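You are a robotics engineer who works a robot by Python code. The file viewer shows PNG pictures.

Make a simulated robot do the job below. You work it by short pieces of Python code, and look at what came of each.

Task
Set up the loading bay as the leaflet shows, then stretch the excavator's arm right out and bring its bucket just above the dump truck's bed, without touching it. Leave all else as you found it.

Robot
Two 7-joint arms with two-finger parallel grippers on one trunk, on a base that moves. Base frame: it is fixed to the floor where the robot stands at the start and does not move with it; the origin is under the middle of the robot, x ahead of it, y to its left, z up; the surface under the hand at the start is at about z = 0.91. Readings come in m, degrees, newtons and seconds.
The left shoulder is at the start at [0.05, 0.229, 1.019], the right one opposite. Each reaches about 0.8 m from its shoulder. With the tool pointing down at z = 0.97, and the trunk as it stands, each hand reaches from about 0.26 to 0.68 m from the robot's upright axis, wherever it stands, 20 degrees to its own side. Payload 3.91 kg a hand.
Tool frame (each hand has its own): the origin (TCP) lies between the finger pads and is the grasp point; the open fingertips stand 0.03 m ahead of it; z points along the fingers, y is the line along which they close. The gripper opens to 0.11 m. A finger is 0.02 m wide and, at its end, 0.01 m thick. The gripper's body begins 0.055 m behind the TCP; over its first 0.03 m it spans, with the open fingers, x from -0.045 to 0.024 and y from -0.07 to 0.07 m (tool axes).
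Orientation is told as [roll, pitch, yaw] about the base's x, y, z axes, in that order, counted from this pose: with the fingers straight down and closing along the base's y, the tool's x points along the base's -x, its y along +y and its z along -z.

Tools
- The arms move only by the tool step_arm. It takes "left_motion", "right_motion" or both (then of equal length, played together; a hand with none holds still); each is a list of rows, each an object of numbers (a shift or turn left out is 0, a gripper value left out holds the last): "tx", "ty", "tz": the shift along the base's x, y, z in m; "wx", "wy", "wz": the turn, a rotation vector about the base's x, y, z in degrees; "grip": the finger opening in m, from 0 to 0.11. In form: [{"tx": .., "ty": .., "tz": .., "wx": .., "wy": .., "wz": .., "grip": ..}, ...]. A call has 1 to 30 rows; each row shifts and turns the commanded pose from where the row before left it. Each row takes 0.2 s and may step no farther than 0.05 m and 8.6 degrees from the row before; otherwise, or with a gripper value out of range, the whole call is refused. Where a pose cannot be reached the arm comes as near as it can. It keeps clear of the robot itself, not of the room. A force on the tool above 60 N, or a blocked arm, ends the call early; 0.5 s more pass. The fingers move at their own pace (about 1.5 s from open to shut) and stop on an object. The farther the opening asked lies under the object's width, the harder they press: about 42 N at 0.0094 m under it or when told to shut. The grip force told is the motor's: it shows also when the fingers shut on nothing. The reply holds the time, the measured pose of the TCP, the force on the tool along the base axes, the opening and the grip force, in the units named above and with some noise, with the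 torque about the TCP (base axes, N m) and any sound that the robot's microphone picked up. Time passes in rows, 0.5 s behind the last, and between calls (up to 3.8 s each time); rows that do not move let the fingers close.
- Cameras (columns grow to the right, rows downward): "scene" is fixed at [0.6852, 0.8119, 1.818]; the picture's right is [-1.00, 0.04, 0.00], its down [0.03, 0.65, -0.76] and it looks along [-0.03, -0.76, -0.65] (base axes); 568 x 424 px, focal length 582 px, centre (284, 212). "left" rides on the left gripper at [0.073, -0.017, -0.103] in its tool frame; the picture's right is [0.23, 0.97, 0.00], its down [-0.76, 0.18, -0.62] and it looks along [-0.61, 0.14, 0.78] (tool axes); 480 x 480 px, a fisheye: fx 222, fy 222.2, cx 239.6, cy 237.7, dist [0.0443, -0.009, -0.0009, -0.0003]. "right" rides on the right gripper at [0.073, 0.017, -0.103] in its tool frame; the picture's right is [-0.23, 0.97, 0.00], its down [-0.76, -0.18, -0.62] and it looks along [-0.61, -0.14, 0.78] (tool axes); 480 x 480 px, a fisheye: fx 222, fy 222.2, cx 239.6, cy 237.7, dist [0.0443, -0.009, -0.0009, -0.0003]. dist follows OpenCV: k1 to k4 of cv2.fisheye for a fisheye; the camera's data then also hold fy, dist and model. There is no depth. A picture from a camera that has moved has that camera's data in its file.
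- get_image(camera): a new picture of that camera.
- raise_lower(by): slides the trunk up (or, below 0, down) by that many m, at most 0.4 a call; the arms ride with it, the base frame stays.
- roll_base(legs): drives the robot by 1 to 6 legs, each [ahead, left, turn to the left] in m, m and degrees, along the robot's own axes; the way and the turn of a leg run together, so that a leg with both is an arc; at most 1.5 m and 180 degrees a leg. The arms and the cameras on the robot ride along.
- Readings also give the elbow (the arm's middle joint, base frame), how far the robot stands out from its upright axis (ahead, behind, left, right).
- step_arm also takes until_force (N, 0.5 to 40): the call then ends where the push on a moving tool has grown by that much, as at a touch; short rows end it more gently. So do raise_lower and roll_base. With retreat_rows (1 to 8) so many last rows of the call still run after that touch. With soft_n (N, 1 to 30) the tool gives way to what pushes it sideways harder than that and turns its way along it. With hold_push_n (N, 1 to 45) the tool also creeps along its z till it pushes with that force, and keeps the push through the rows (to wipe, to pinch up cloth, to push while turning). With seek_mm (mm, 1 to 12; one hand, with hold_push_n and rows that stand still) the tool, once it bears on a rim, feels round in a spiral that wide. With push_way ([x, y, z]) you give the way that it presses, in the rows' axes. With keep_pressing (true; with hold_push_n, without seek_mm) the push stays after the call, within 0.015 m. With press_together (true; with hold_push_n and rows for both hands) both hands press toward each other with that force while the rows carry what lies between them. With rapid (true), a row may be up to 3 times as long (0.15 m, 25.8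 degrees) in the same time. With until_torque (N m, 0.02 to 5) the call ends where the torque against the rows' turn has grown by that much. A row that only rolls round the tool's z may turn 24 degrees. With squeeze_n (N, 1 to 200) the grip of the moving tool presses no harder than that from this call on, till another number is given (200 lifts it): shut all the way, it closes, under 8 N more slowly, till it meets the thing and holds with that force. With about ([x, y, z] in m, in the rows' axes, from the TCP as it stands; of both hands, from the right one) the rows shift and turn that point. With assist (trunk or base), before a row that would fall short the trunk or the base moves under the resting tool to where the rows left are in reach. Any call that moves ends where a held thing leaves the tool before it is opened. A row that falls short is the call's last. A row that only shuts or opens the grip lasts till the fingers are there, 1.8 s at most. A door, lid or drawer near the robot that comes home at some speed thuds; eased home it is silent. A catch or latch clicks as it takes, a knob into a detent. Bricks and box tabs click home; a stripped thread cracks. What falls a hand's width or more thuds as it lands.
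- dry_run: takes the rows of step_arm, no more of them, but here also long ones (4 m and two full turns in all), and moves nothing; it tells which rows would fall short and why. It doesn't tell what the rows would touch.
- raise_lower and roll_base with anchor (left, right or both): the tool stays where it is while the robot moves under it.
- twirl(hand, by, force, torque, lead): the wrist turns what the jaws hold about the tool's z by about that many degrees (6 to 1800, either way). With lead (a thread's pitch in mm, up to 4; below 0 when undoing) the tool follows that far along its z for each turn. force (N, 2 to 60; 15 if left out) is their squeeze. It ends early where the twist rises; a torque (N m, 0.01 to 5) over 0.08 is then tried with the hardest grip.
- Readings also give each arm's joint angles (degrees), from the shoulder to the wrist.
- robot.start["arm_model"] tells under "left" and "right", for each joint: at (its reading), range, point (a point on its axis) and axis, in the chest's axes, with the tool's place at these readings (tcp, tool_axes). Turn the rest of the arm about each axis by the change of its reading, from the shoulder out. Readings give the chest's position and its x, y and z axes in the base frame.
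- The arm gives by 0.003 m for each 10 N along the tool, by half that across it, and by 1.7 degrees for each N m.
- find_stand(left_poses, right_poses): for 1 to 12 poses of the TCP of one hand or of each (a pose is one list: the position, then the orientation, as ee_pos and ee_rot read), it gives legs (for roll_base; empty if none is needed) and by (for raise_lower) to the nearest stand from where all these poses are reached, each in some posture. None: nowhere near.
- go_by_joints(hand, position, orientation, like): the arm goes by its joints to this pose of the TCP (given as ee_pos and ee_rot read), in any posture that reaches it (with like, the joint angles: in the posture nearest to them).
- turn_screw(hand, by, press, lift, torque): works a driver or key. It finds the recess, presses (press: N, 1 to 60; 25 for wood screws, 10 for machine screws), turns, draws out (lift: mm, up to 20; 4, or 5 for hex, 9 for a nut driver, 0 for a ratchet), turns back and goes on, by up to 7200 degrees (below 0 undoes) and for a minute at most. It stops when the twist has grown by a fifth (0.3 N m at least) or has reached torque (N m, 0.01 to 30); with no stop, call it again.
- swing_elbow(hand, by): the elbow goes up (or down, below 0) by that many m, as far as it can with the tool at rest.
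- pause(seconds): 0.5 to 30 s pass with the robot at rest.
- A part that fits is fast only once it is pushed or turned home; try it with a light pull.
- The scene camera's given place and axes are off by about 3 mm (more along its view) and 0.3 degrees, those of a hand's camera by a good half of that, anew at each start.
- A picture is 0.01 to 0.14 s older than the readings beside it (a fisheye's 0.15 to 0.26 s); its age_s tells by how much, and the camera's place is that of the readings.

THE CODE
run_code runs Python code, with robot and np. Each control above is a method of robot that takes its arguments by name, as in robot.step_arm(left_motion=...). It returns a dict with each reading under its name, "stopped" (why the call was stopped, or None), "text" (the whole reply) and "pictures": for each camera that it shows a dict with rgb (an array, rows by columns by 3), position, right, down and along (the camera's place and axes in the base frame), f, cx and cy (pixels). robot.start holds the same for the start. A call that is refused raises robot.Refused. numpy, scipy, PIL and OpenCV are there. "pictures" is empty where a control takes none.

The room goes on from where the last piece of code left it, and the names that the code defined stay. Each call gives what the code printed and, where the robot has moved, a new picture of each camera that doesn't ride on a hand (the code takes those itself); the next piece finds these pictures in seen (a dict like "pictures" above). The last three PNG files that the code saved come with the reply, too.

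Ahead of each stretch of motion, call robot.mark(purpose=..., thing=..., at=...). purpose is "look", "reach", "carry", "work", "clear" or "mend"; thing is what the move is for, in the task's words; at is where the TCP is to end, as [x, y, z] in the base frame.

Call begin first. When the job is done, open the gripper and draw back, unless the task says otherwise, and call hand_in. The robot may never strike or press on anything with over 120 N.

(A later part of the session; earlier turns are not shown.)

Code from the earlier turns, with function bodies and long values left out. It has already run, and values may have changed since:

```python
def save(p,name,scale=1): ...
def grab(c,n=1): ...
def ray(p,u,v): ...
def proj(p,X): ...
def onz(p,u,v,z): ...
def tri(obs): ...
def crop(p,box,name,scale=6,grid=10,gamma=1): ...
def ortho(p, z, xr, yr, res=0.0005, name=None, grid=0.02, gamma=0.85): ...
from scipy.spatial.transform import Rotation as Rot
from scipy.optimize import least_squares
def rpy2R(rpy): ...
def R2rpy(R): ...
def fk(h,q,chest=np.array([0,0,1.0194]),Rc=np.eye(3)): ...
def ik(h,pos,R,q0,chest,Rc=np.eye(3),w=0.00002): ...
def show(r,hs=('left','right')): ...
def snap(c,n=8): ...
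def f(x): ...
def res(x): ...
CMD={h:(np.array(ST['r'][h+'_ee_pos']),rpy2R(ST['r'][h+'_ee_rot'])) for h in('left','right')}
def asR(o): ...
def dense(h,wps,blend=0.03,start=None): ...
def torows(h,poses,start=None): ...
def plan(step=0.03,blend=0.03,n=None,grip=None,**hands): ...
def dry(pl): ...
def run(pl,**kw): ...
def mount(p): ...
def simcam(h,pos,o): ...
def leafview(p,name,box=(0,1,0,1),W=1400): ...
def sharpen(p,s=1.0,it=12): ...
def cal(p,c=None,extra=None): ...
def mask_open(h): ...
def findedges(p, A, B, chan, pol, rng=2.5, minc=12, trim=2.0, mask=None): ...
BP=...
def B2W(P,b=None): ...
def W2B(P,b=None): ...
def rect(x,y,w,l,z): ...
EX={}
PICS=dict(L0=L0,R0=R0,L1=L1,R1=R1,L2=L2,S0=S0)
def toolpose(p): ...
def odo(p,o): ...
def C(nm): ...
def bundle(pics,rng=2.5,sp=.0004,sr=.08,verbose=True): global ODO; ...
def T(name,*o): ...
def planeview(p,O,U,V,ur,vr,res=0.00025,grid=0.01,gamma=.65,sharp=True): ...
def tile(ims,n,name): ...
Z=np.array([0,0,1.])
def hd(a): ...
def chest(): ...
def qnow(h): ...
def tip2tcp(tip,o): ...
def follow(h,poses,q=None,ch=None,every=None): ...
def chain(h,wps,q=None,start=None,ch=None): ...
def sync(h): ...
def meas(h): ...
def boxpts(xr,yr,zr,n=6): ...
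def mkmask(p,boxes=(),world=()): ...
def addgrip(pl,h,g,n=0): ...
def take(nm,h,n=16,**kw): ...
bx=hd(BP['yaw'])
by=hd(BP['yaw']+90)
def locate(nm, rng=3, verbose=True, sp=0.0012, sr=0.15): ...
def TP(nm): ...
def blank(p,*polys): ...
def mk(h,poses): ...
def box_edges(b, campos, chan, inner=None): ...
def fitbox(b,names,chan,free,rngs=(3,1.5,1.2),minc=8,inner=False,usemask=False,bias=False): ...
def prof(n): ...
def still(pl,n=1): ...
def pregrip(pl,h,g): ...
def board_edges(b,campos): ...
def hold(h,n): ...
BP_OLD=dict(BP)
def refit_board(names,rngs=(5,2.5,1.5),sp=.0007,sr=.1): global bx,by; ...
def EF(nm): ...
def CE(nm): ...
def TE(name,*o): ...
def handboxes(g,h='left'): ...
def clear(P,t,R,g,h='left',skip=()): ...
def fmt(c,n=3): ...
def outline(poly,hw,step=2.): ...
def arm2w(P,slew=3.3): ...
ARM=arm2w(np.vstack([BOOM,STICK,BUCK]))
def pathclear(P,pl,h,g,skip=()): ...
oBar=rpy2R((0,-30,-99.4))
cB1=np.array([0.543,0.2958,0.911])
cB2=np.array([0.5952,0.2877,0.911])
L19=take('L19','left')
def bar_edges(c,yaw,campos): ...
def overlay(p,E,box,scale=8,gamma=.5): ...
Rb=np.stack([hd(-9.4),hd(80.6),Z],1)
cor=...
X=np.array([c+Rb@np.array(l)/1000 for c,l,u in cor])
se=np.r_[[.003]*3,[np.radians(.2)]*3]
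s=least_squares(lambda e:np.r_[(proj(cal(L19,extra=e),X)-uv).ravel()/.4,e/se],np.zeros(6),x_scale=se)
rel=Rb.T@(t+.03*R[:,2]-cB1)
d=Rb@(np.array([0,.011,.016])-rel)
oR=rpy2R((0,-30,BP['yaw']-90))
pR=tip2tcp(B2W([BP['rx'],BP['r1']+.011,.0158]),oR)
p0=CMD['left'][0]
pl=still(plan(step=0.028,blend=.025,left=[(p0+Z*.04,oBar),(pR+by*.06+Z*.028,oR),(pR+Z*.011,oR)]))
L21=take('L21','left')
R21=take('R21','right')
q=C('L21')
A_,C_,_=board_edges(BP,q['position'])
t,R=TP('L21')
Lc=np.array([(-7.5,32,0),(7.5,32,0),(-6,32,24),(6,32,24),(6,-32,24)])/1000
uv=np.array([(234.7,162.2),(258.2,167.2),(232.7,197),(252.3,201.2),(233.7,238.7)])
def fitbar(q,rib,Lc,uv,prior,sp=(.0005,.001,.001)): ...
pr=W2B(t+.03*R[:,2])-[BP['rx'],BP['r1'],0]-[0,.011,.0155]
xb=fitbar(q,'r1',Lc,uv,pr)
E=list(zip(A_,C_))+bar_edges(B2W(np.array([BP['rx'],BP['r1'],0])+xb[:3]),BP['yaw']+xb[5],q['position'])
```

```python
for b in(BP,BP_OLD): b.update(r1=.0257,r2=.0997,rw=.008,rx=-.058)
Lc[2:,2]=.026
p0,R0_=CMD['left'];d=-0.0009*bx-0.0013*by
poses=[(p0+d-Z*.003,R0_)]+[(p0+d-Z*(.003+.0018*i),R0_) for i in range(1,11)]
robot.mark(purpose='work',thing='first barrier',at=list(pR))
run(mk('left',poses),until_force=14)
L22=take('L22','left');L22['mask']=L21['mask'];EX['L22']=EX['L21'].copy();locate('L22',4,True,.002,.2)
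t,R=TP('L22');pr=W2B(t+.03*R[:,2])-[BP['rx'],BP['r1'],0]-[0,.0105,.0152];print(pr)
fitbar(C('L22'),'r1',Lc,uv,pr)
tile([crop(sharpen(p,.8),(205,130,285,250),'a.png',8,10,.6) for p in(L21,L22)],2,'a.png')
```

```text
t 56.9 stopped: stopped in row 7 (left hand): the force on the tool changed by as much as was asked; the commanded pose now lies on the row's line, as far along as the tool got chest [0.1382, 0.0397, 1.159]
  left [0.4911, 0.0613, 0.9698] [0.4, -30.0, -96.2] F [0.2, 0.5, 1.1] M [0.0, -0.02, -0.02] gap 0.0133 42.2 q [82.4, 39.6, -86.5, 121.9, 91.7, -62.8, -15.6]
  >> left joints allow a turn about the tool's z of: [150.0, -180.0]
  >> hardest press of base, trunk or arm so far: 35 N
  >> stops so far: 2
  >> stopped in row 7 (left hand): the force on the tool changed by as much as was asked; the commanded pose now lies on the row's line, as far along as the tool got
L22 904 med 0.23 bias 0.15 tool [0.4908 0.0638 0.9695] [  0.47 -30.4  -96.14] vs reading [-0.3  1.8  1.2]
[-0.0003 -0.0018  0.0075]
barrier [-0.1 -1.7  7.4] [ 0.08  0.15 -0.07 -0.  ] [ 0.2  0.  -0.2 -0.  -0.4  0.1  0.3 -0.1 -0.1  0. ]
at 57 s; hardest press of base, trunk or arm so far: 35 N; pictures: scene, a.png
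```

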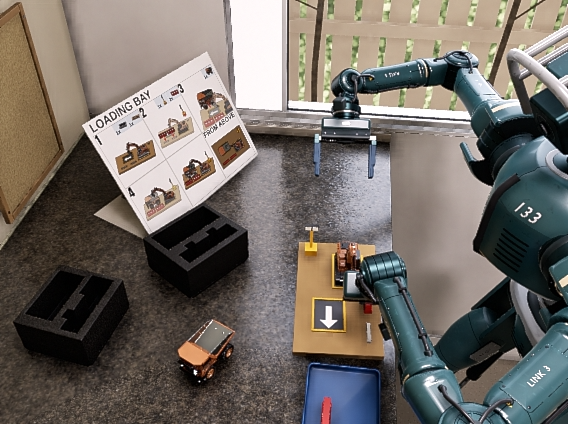

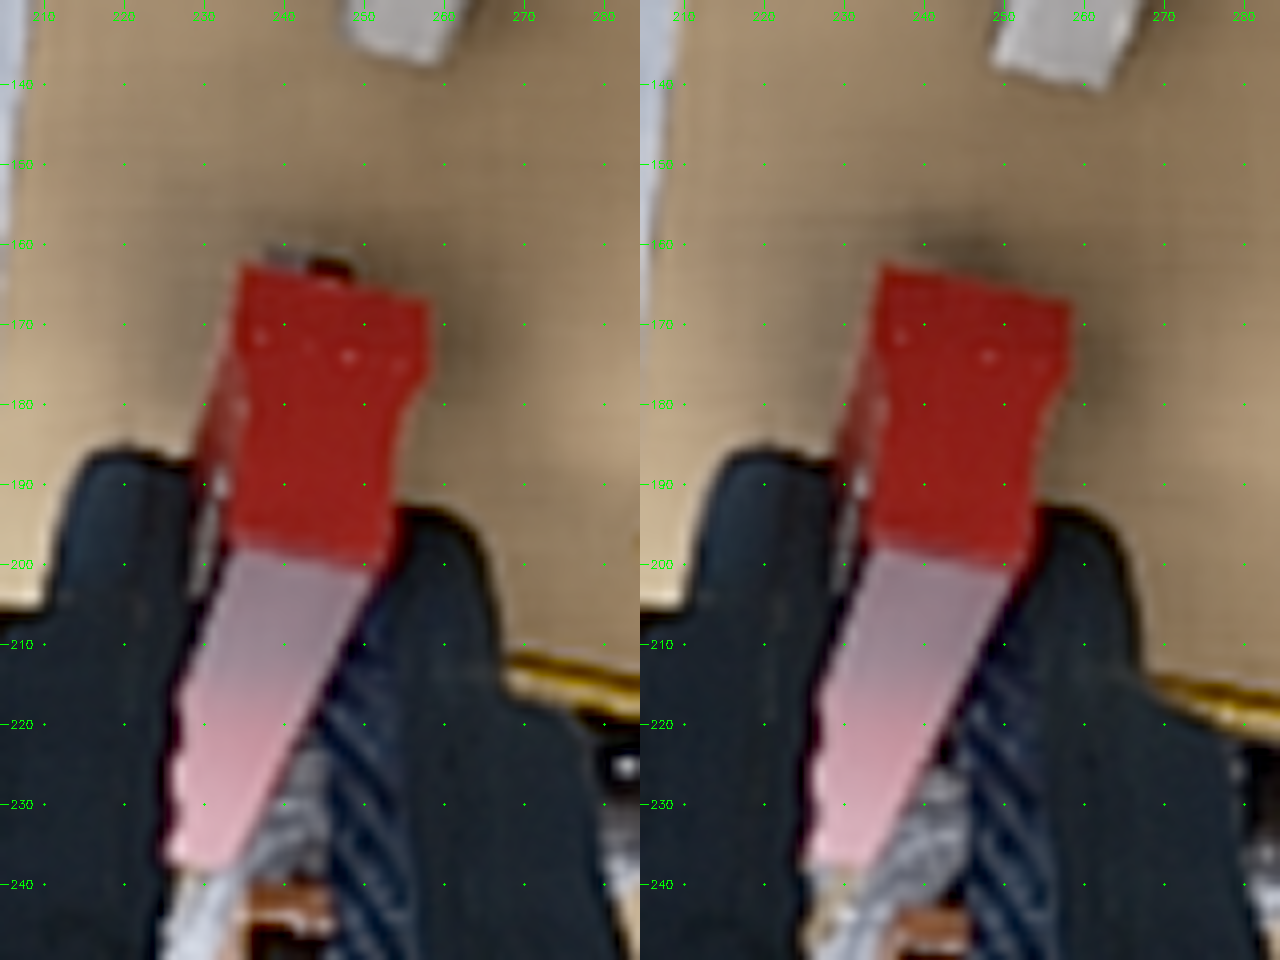

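```python
p0,R0_=CMD['left'];d=0.0002*bx+0.0024*by
R1_=Rot.from_rotvec(np.radians(0.25)*by).as_matrix()@R0_*1 if False else R0_
poses=[(p0+d*.5+Z*.0008,R0_),(p0+d+Z*.0005,R0_)]+[(p0+d-Z*(.0015*i),R0_) for i in range(1,9)]
run(mk('left',poses),until_force=8)
def chk(nm,prev,rib,rel):
    p=take(nm,'left');p['mask']=PICS[prev]['mask'];EX[nm]=EX[prev].copy();locate(nm,4,True,.002,.2)
    t,R=TP(nm);pr=W2B(t+.03*R[:,2])-[BP['rx'],BP[rib],0]-rel;print('barrier by tool',pr*1000);return pr
chk('L23','L22','r1',[0,.0105,.0152])
tile([crop(sharpen(PICS[p],.8),(205,130,285,250),'a.png',8,10,.6) for p in('L22','L23')],2,'a.png')
```

```text
t 59.5 stopped: stopped in row 10 (left hand): the force on the tool changed by as much as was asked; the commanded pose now lies on the row's line, as far along as the tool got chest [0.1382, 0.0397, 1.159]
  left [0.4921, 0.0655, 0.9624] [0.5, -30.3, -96.3] F [0.5, -0.1, 0.6] M [0.03, 0.01, 0.0] gap 0.0133 42.1 q [81.3, 40.1, -86.8, 121.8, 90.8, -62.1, -16.3]
  >> left joints allow a turn about the tool's z of: [150.0, -180.0]
  >> hardest press of base, trunk or arm so far: 35 N
  >> stops so far: 2
  >> stopped in row 10 (left hand): the force on the tool changed by as much as was asked; the commanded pose now lies on the row's line, as far along as the tool got
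L23 922 med 0.19 bias 0.12 tool [0.4912 0.0656 0.9626] [  0.52 -30.7  -96.22] vs reading [-0.4  1.7 -0.3]
barrier by tool [-0.0628 -0.0901  0.6338]
at 59 s; hardest press of base, trunk or arm so far: 35 N; pictures: scene, a.png
```

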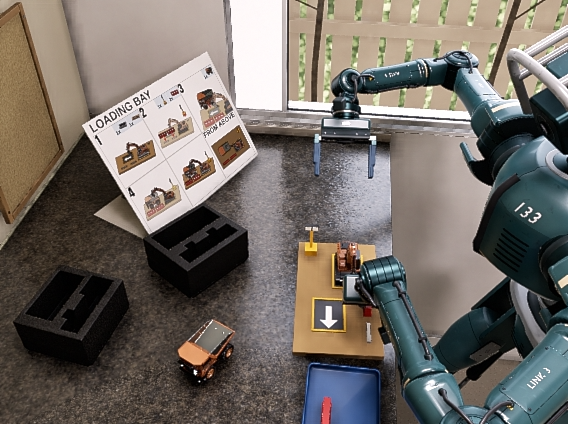

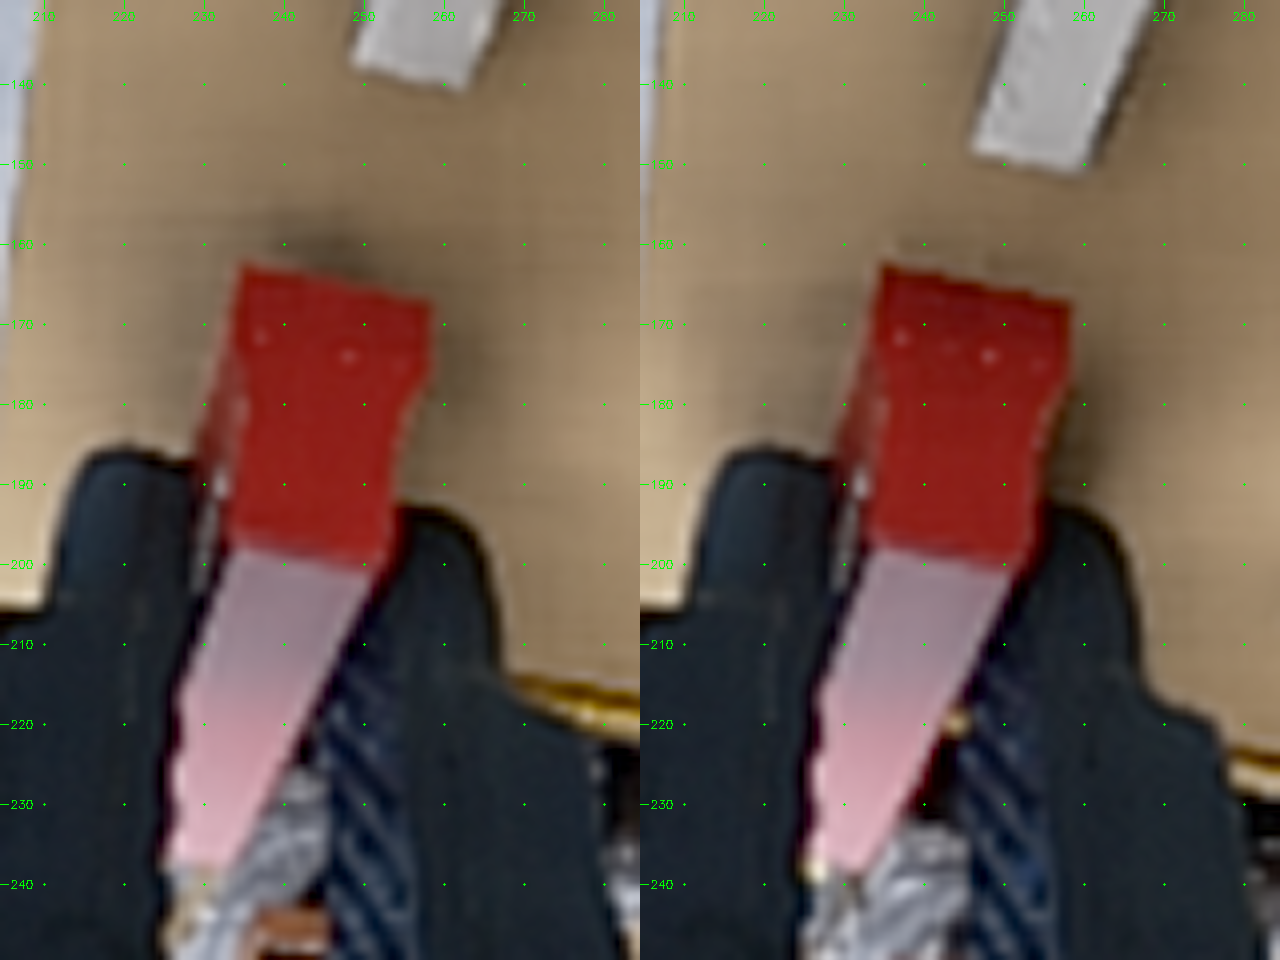

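```python
p0,R0_=CMD['left']
run(mk('left',[(p0-Z*(.002*i),R0_) for i in range(1,9)]),until_force=27)
chk('L24','L23','r1',[0,.0105,.0152])
p0,R0_=CMD['left']
r=run(still(mk('left',[(p0+Z*.0006*i,R0_) for i in range(1,3)]),2));print(r['left_mean force'])
chk('L25','L24','r1',[0,.0105,.0152])
tile([crop(sharpen(PICS[p],.8),(205,130,285,250),'a.png',6,10,.6) for p in('L23','L24','L25')],3,'a.png')
```

```text
t 61.6 stopped: stopped in row 8 (left hand): the force on the tool changed by as much as was asked; the commanded pose now lies on the row's line, as far along as the tool got chest [0.1387, 0.0411, 1.1575]
  left [0.4922, 0.0658, 0.9624] [0.3, -30.3, -95.8] F [-1.6, 0.3, 2.2] M [-0.1, 0.06, -0.03] gap 0.0133 42.0 q [81.1, 40.1, -86.5, 121.7, 90.9, -62.4, -16.2]
  >> left joints allow a turn about the tool's z of: [150.0, -180.0]
  >> hardest press of base, trunk or arm so far: 35 N
  >> stops so far: 2
  >> stopped in row 8 (left hand): the force on the tool changed by as much as was asked; the commanded pose now lies on the row's line, as far along as the tool got
L24 922 med 0.20 bias 0.16 tool [0.4914 0.0659 0.9625] [  0.24 -30.73 -95.9 ] vs reading [-0.8  2.8 -0.2]
barrier by tool [0.0105 0.1528 0.5757]
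t 62.5 stopped: None chest [0.139, 0.0409, 1.1577]
  left [0.4924, 0.0639, 0.9642] [0.3, -30.2, -95.8] F [-0.8, -1.7, -0.1] M [-0.11, 0.03, 0.0] gap 0.0133 42.1 q [81.1, 40.2, -86.5, 121.9, 90.7, -62.4, -16.0]
  >> left joints allow a turn about the tool's z of: [150.0, -180.0]
  >> hardest press of base, trunk or arm so far: 35 N
  >> stops so far: 2
  err mm [-1.4  0.  -0.9] deg [ 0.1  -0.05  0.17]
[-0.23, -2.01, -0.24]
L25 931 med 0.19 bias 0.07 tool [0.4912 0.0661 0.9626] [  0.34 -30.59 -95.73] vs reading [ 0.4  3.  -0.4]
barrier by tool [-0.1078  0.4231  0.6749]
at 63 s; hardest press of base, trunk or arm so far: 35 N; pictures: scene, a.png
```

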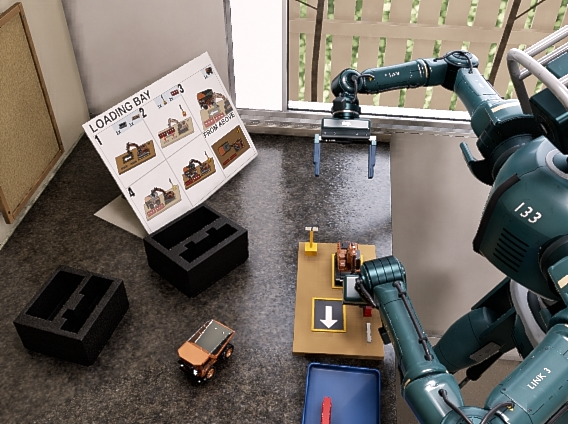

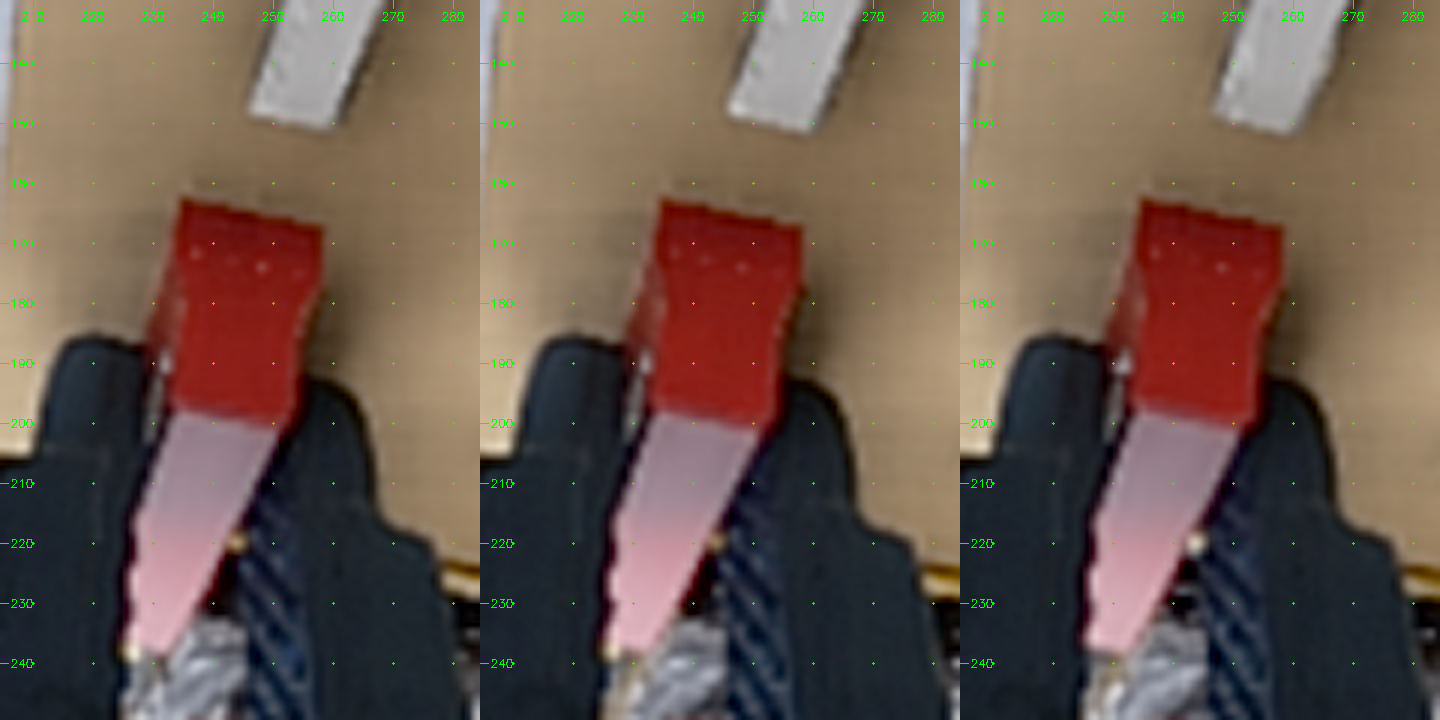

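```python
p0,R0_=CMD['left']
r=run(still(mk('left',[(p0+(Z*.0006-by*.0003)*i,R0_) for i in range(1,3)]),2));print(r['left_mean force'])
chk('L26','L25','r1',[0,.0105,.0152])
R26=take('R26','right')
tile([crop(sharpen(PICS[p],.8),(205,130,285,250),'a.png',6,10,.6) for p in('L25','L26')],2,'a.png')
```

```text
t 63.4 stopped: None chest [0.1389, 0.0411, 1.1578]
  left [0.4915, 0.0645, 0.9635] [0.1, -30.1, -95.9] F [-2.7, 0.3, -1.4] M [0.03, 0.09, -0.11] gap 0.0133 41.9 q [81.2, 39.9, -86.5, 121.6, 91.1, -62.7, -16.2]
  >> left joints allow a turn about the tool's z of: [150.0, -180.0]
  >> hardest press of base, trunk or arm so far: 35 N
  >> stops so far: 2
  err mm [ 0.1  2.7 -1.7] deg [ 0.39  0.14 -0.08]
[-2.62, -0.44, -0.71]
L26 926 med 0.19 bias 0.12 tool [0.4914 0.0659 0.9631] [  0.18 -30.38 -95.81] vs reading [-0.8  0.7 -0.3]
barrier by tool [0.0207 0.3565 1.1324]
at 63 s; hardest press of base, trunk or arm so far: 35 N; pictures: scene, a.png
```

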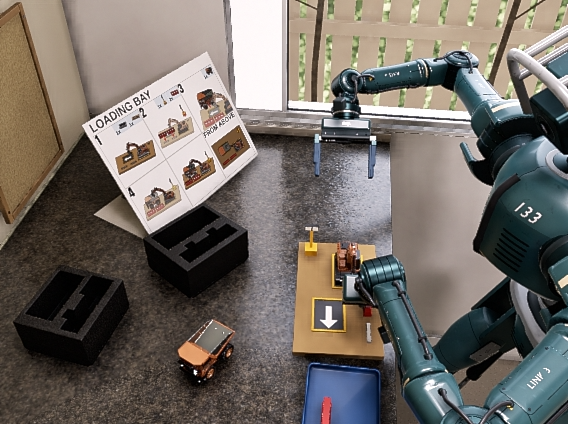

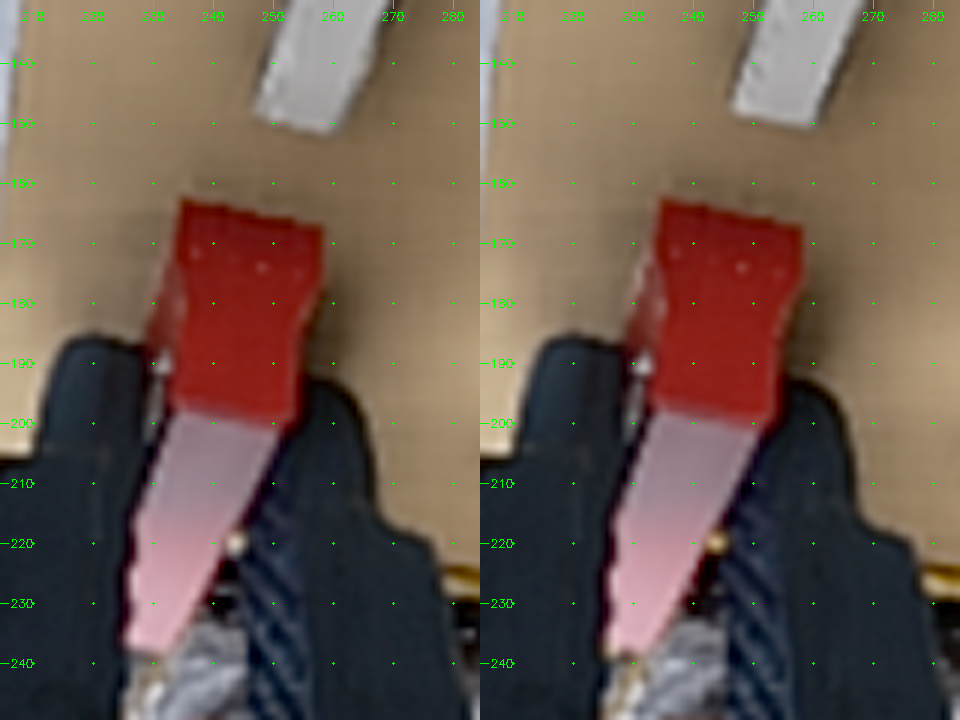

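```python
p0,R0_=CMD['left']
r=run(mk('left',[(p0-bx*.0005-Z*(.0015*i),R0_) for i in range(1,7)]),until_force=9)
pr=chk('L27','L26','r1',[0,.0105,.0152])
assert r['stopped'] and pr[2]<.001 and abs(r['left_force'][2])<4
CMD['left']=(TP('L27')[0],rpy2R(r['left_ee_rot']));p0=CMD['left'][0]
robot.mark(purpose='clear',thing='first barrier',at=list(p0-oR[:,2]*.05))
run(pregrip({'left':([],[])},'left',0.026))
gB2=tip2tcp(cB2+hd(80.6)*.0105+Z*.0165,oBar)
robot.mark(purpose='reach',thing='second barrier',at=list(gB2))
pl=plan(step=0.03,blend=.025,left=[(p0-oR[:,2]*.05,oR),(gB2+Z*.042,oBar),(gB2,oBar)])
BARS=np.vstack([cB2+boxpts((-.007,.007),(-.032,.032),(0,.026),10)@Rb.T,B2W(boxpts((-.007,.007),(-.032,.032),(0,.026),10)+[BP['rx'],BP['r1'],0])])
print(pathclear(ARM,pl,'left',.026),pathclear(BARS,pl,'left',.026))
run(still(pl))
L28=take('L28','left');R28=take('R28','right');S28=take('S28','scene')
tile([crop(sharpen(L28,.8),(195,140,300,260),'a.png',9,10,.55)],1,'a.png');crop(sharpen(R28,.8),(170,0,330,175),'b.png',6,10,.7);save(L28,'l.png',2)
```

```text
t 64.9 stopped: stopped in row 5 (left hand): the force on the tool changed by as much as was asked; the commanded pose now lies on the row's line, as far along as the tool got chest [0.139, 0.0411, 1.1577]
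  left [0.4915, 0.0637, 0.9626] [0.4, -30.4, -95.8] F [-1.2, 0.7, 0.6] M [0.01, -0.01, 0.01] gap 0.0133 41.8 q [80.9, 40.2, -86.4, 121.9, 90.6, -62.4, -16.0]
  >> left joints allow a turn about the tool's z of: [150.0, -180.0]
  >> hardest press of base, trunk or arm so far: 35 N
  >> stops so far: 2
  >> stopped in row 5 (left hand): the force on the tool changed by as much as was asked; the commanded pose now lies on the row's line, as far along as the tool got
L27 927 med 0.19 bias -0.01 tool [0.4912 0.066  0.9626] [  0.44 -30.65 -95.86] vs reading [-0.2  2.4 -0.5]
barrier by tool [-0.0474  0.3066  0.6782]
t 65.5 stopped: None chest [0.1391, 0.0411, 1.1578]
  left [0.4916, 0.0636, 0.9628] [0.4, -29.7, -95.9] F [0.3, -0.4, 0.6] M [-0.03, 0.02, 0.05] gap 0.0264 0.0 q [81.2, 39.9, -86.5, 121.8, 90.5, -62.9, -15.7]
  >> left joints allow a turn about the tool's z of: [150.0, -180.0]
  >> hardest press of base, trunk or arm so far: 35 N
  >> stops so far: 2
  err mm [ 1.2 -2.2  0.4] deg [ 0.64 -0.02 -0.07]
{'fingp': 17.8, 'tipp': 19.7, 'body': 25.6} {'tipp': 5.9, 'tipm': 6.0, 'fingp': 10.3}
t 68.9 stopped: None chest [0.1376, 0.04, 1.1575]
  left [0.601, 0.3109, 0.9541] [-0.1, -29.7, -99.3] F [-0.4, -0.3, -0.2] M [0.01, 0.01, -0.02] gap 0.0264 0.0 q [78.1, 62.8, -80.9, 92.8, 112.8, -79.1, -72.6]
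  >> left joints allow a turn about the tool's z of: [100.0, -250.0]
  >> hardest press of base, trunk or arm so far: 35 N
  >> stops so far: 2
  err mm [ 1.5 -2.1  1.2] deg [0.24 0.06 0.15]
at 69 s; hardest press of base, trunk or arm so far: 35 N; pictures: scene, a.png, b.png, l.png
```

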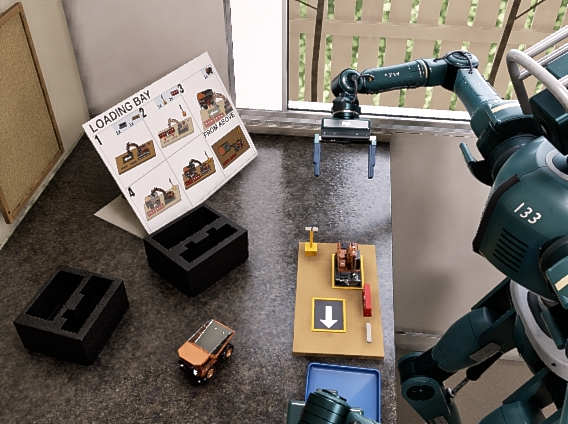

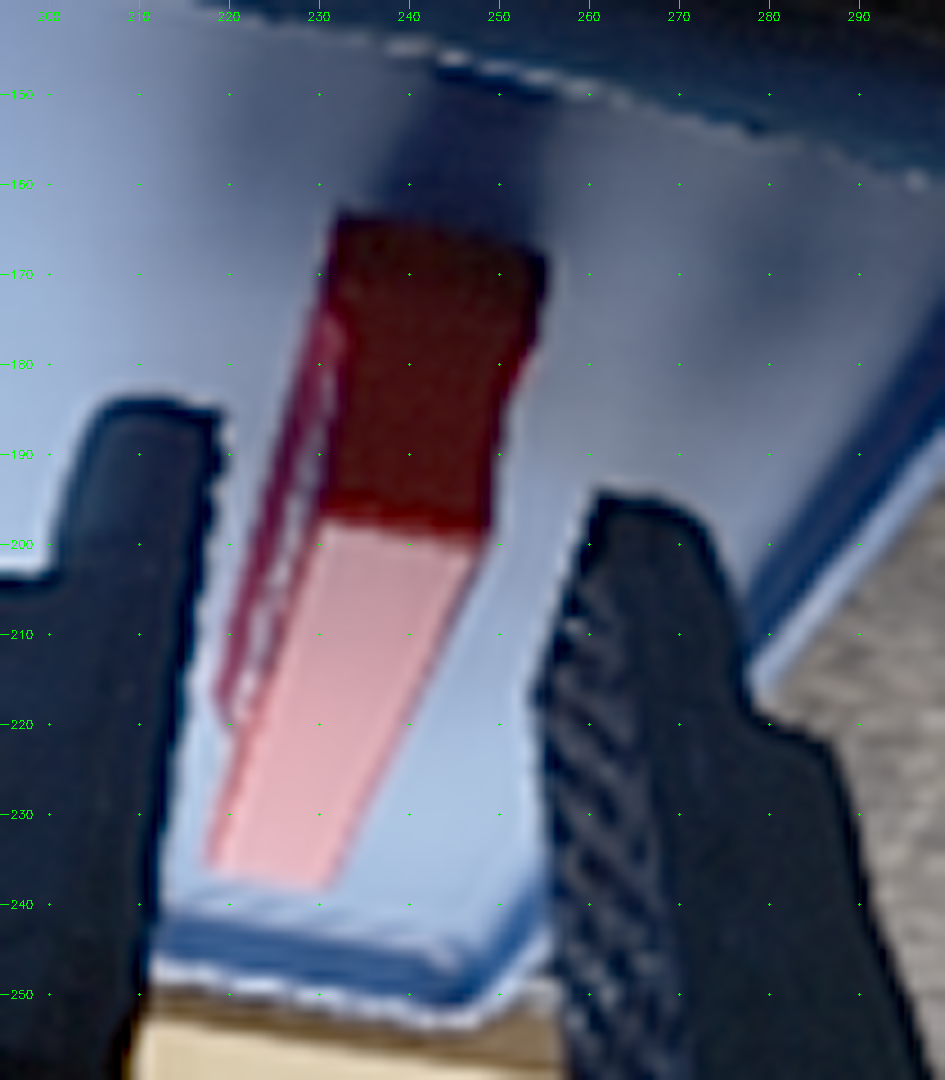

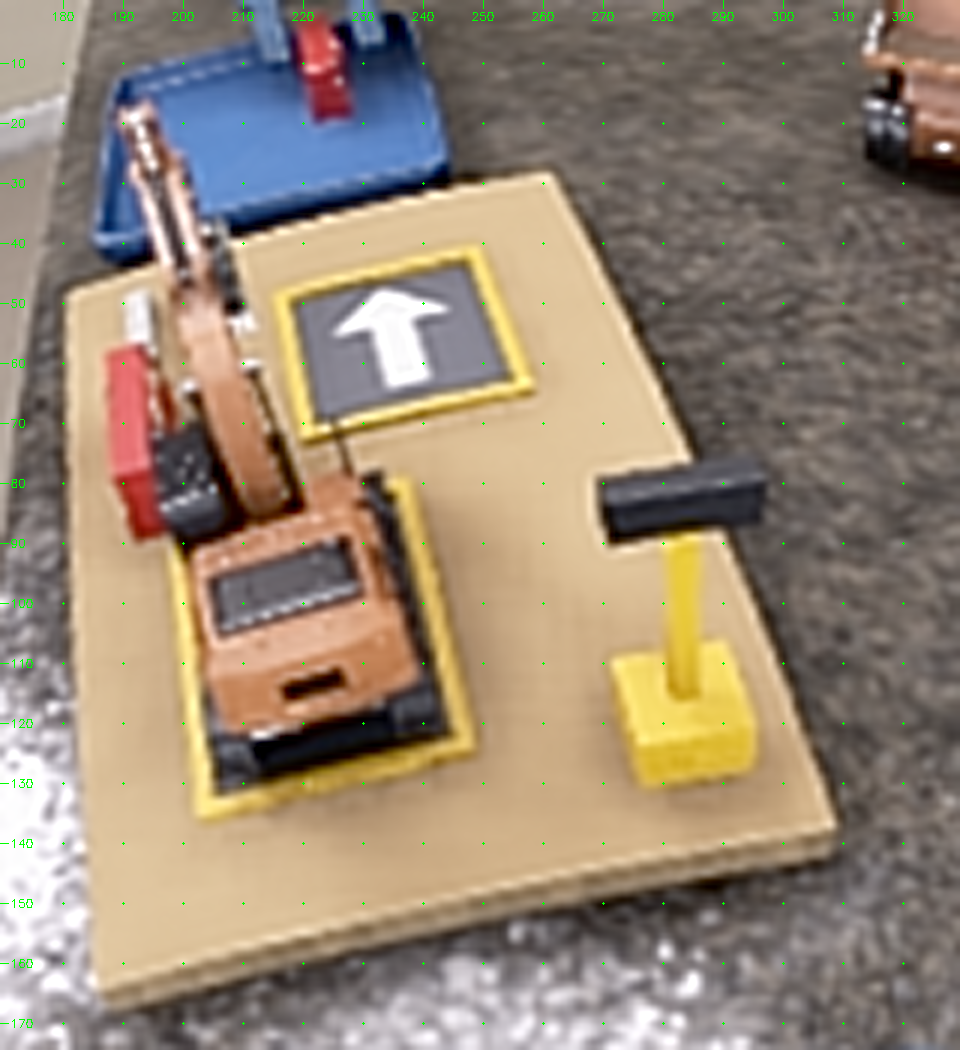

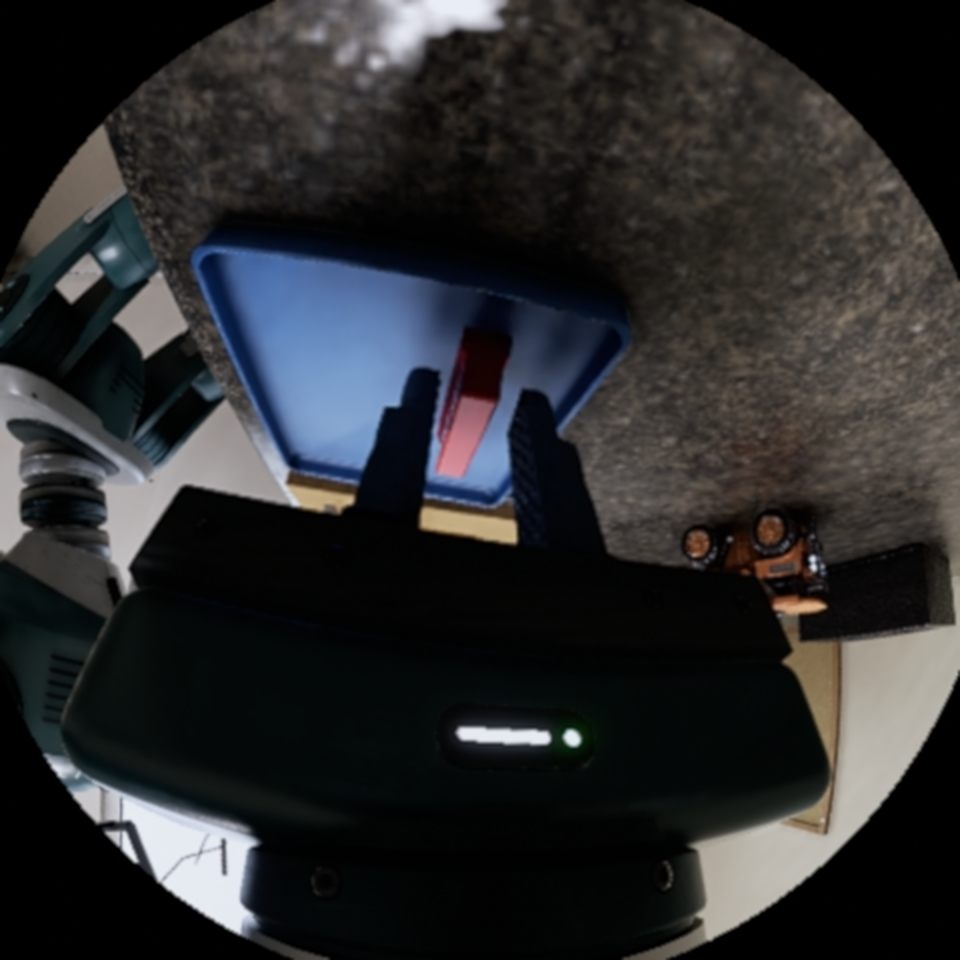

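```python
run(pregrip({'left':([],[])},'left',0.0))
CMD['left']=(gB2+np.array([.0015,-.0003,.0005]),rpy2R((-.05,-29.8,-99.3)))
pR2=tip2tcp(B2W([BP['rx'],BP['r2']+.011,.0158]),oR)
robot.mark(purpose='carry',thing='second barrier',at=list(pR2))
p0=CMD['left'][0]
pl=still(plan(step=0.026,blend=.02,left=[(p0+Z*.04,oBar),(pR2+by*.012+Z*.032,oR),(pR2+Z*.0105,oR)]))
run(pl)
L29=take('L29','left');blank(L29,[(228,155),(262,160),(258,205),(250,270),(222,268)])
save(L29,'l.png',2);tile([crop(sharpen(p,.8),(205,130,285,250),'a.png',8,10,.6) for p in(L21,L29)],2,'a.png')
```

```text
t 69.6 stopped: None chest [0.1377, 0.04, 1.1576]
  left [0.601, 0.311, 0.954] [-0.1, -29.7, -99.3] F [-0.3, 1.3, -0.6] M [0.0, -0.01, 0.01] gap 0.0132 42.4 q [78.1, 62.9, -80.9, 92.9, 112.8, -79.1, -72.6]
  >> left joints allow a turn about the tool's z of: [100.0, -250.0]
  >> hardest press of base, trunk or arm so far: 35 N
  >> stops so far: 2
  err mm [ 1.4 -2.   1.2] deg [0.24 0.06 0.15]
t 72.5 stopped: None chest [0.1377, 0.04, 1.1578]
  left [0.4982, 0.1365, 0.9727] [0.0, -29.8, -96.2] F [-1.4, 0.9, 0.3] M [0.0, 0.02, 0.03] gap 0.013 41.9 q [79.8, 53.4, -82.4, 123.9, 98.4, -66.3, -28.6]
  >> left joints allow a turn about the tool's z of: [140.0, -200.0]
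  >> hardest press of base, trunk or arm so far: 35 N
  >> stops so far: 2
  err mm [-0.5 -3.7  0. ] deg [ 0.18 -0.01 -0.27]
at 73 s; hardest press of base, trunk or arm so far: 35 N; pictures: scene, l.png, a.png
```

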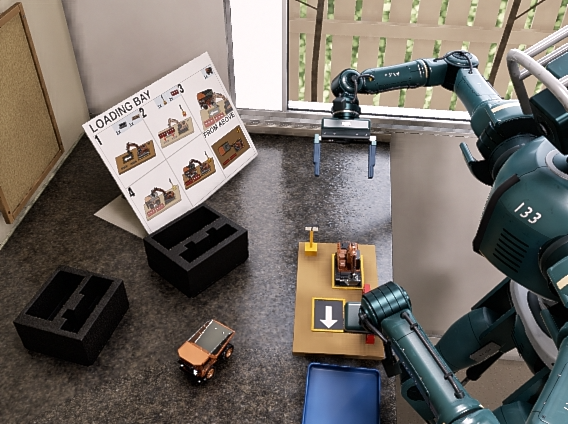

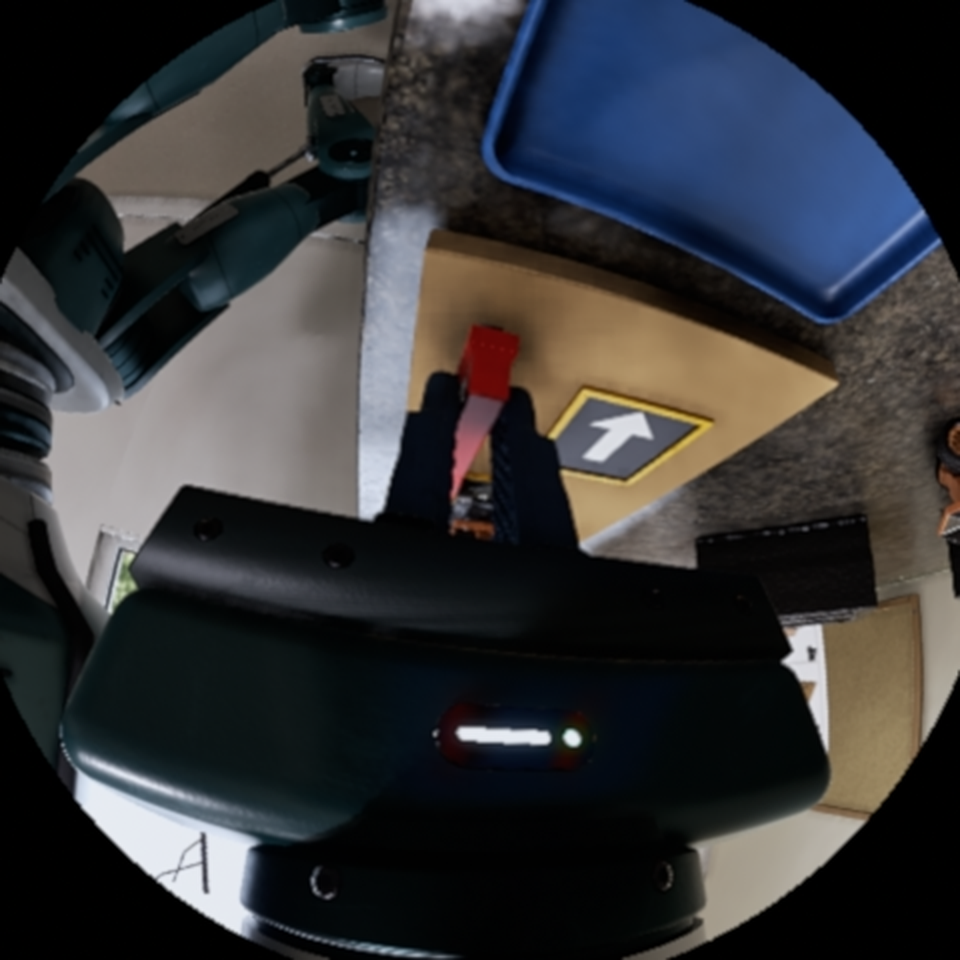

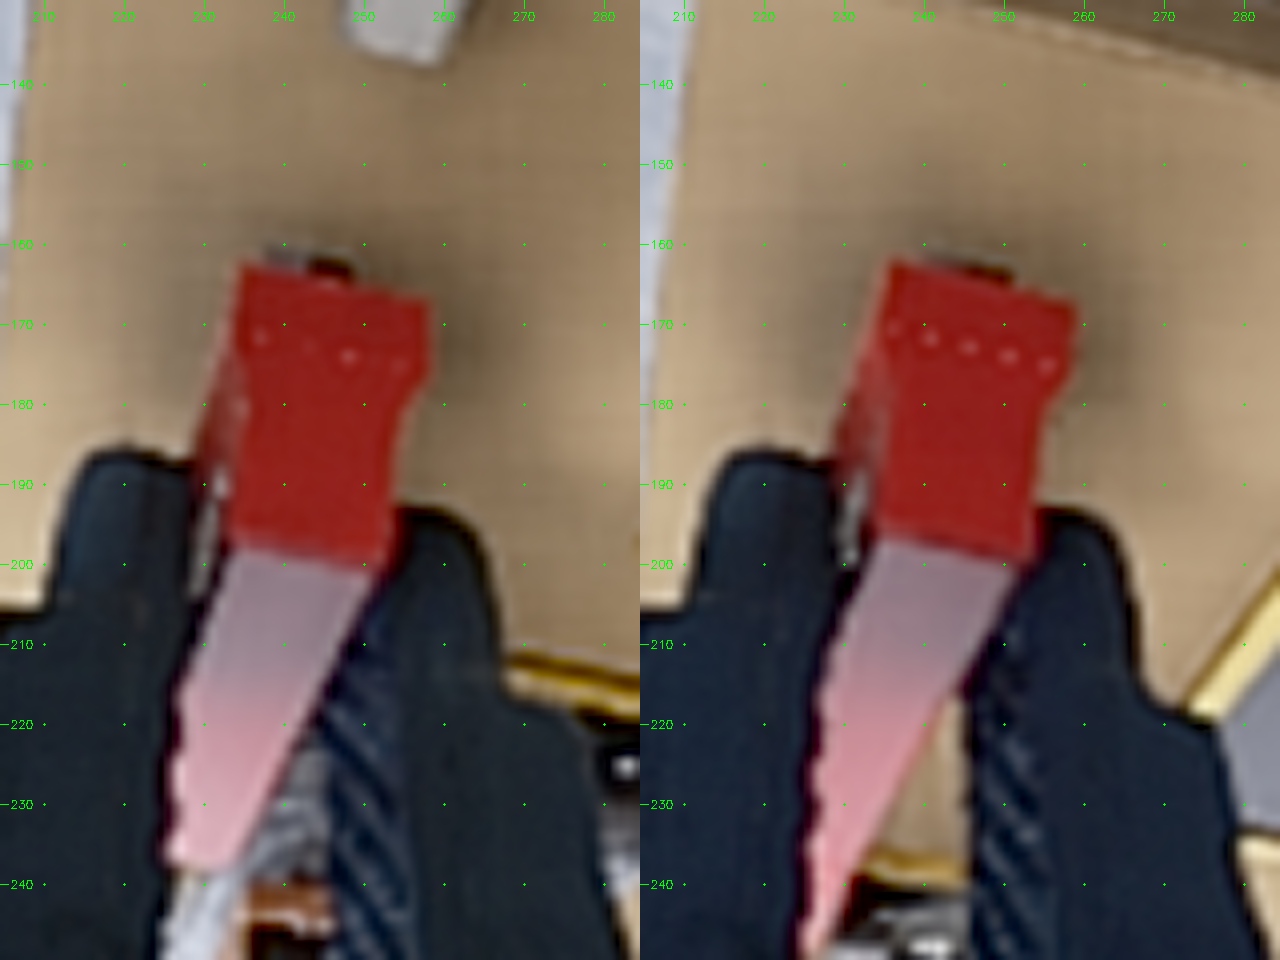

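```python
EX['L29']=EX['L21'].copy();locate('L29',5,True,.003,.2);locate('L29',2,True,.003,.2)
q=C('L29');A_,C_,_=board_edges(BP,q['position'])
t,R=TP('L29');pr=W2B(t+.03*R[:,2])-[BP['rx'],BP['r2'],0]-[0,.0105,.0155];print(pr*1000)
uv2=np.array([(235.5,161.7),(259,167.3),(233.3,196),(253,200.4)])
xb=fitbar(q,'r2',Lc[:4],uv2,pr)
E=list(zip(A_,C_))+[(B2W([BP['rx']-.004,BP['r2']+.022,0]),B2W([BP['rx']+.004,BP['r2']+.022,0]))]
tile([overlay(q,E,(195,105,425,280),6,.7)],1,'a.png')
tile([planeview(C(n),B2W([BP['rx'],BP[k],0]),bx,by,(-.03,.03),(.01,.06),.0001,.005) for n,k in(('L21','r1'),('L29','r2'))],2,'b.png')
```

```text
L29 546 med 0.19 bias 0.17 tool [0.4978 0.139  0.9734] [  0.24 -29.97 -95.82] vs reading [-0.7  3.2  0.2]
L29 546 med 0.19 bias 0.16 tool [0.4978 0.139  0.9734] [  0.24 -29.97 -95.82] vs reading [-0.7  3.2  0.2]
[-1.0117 -0.1238 10.983 ]
barrier [-0.7  0.1 11. ] [ 0.02 -0.11 -0.47 -0.01] [ 0.3  0.2 -0.3 -0.2 -0.3  0.1  0.2 -0.1]
at 73 s; hardest press of base, trunk or arm so far: 35 N; pictures: tmp.png, a.png, b.png
```

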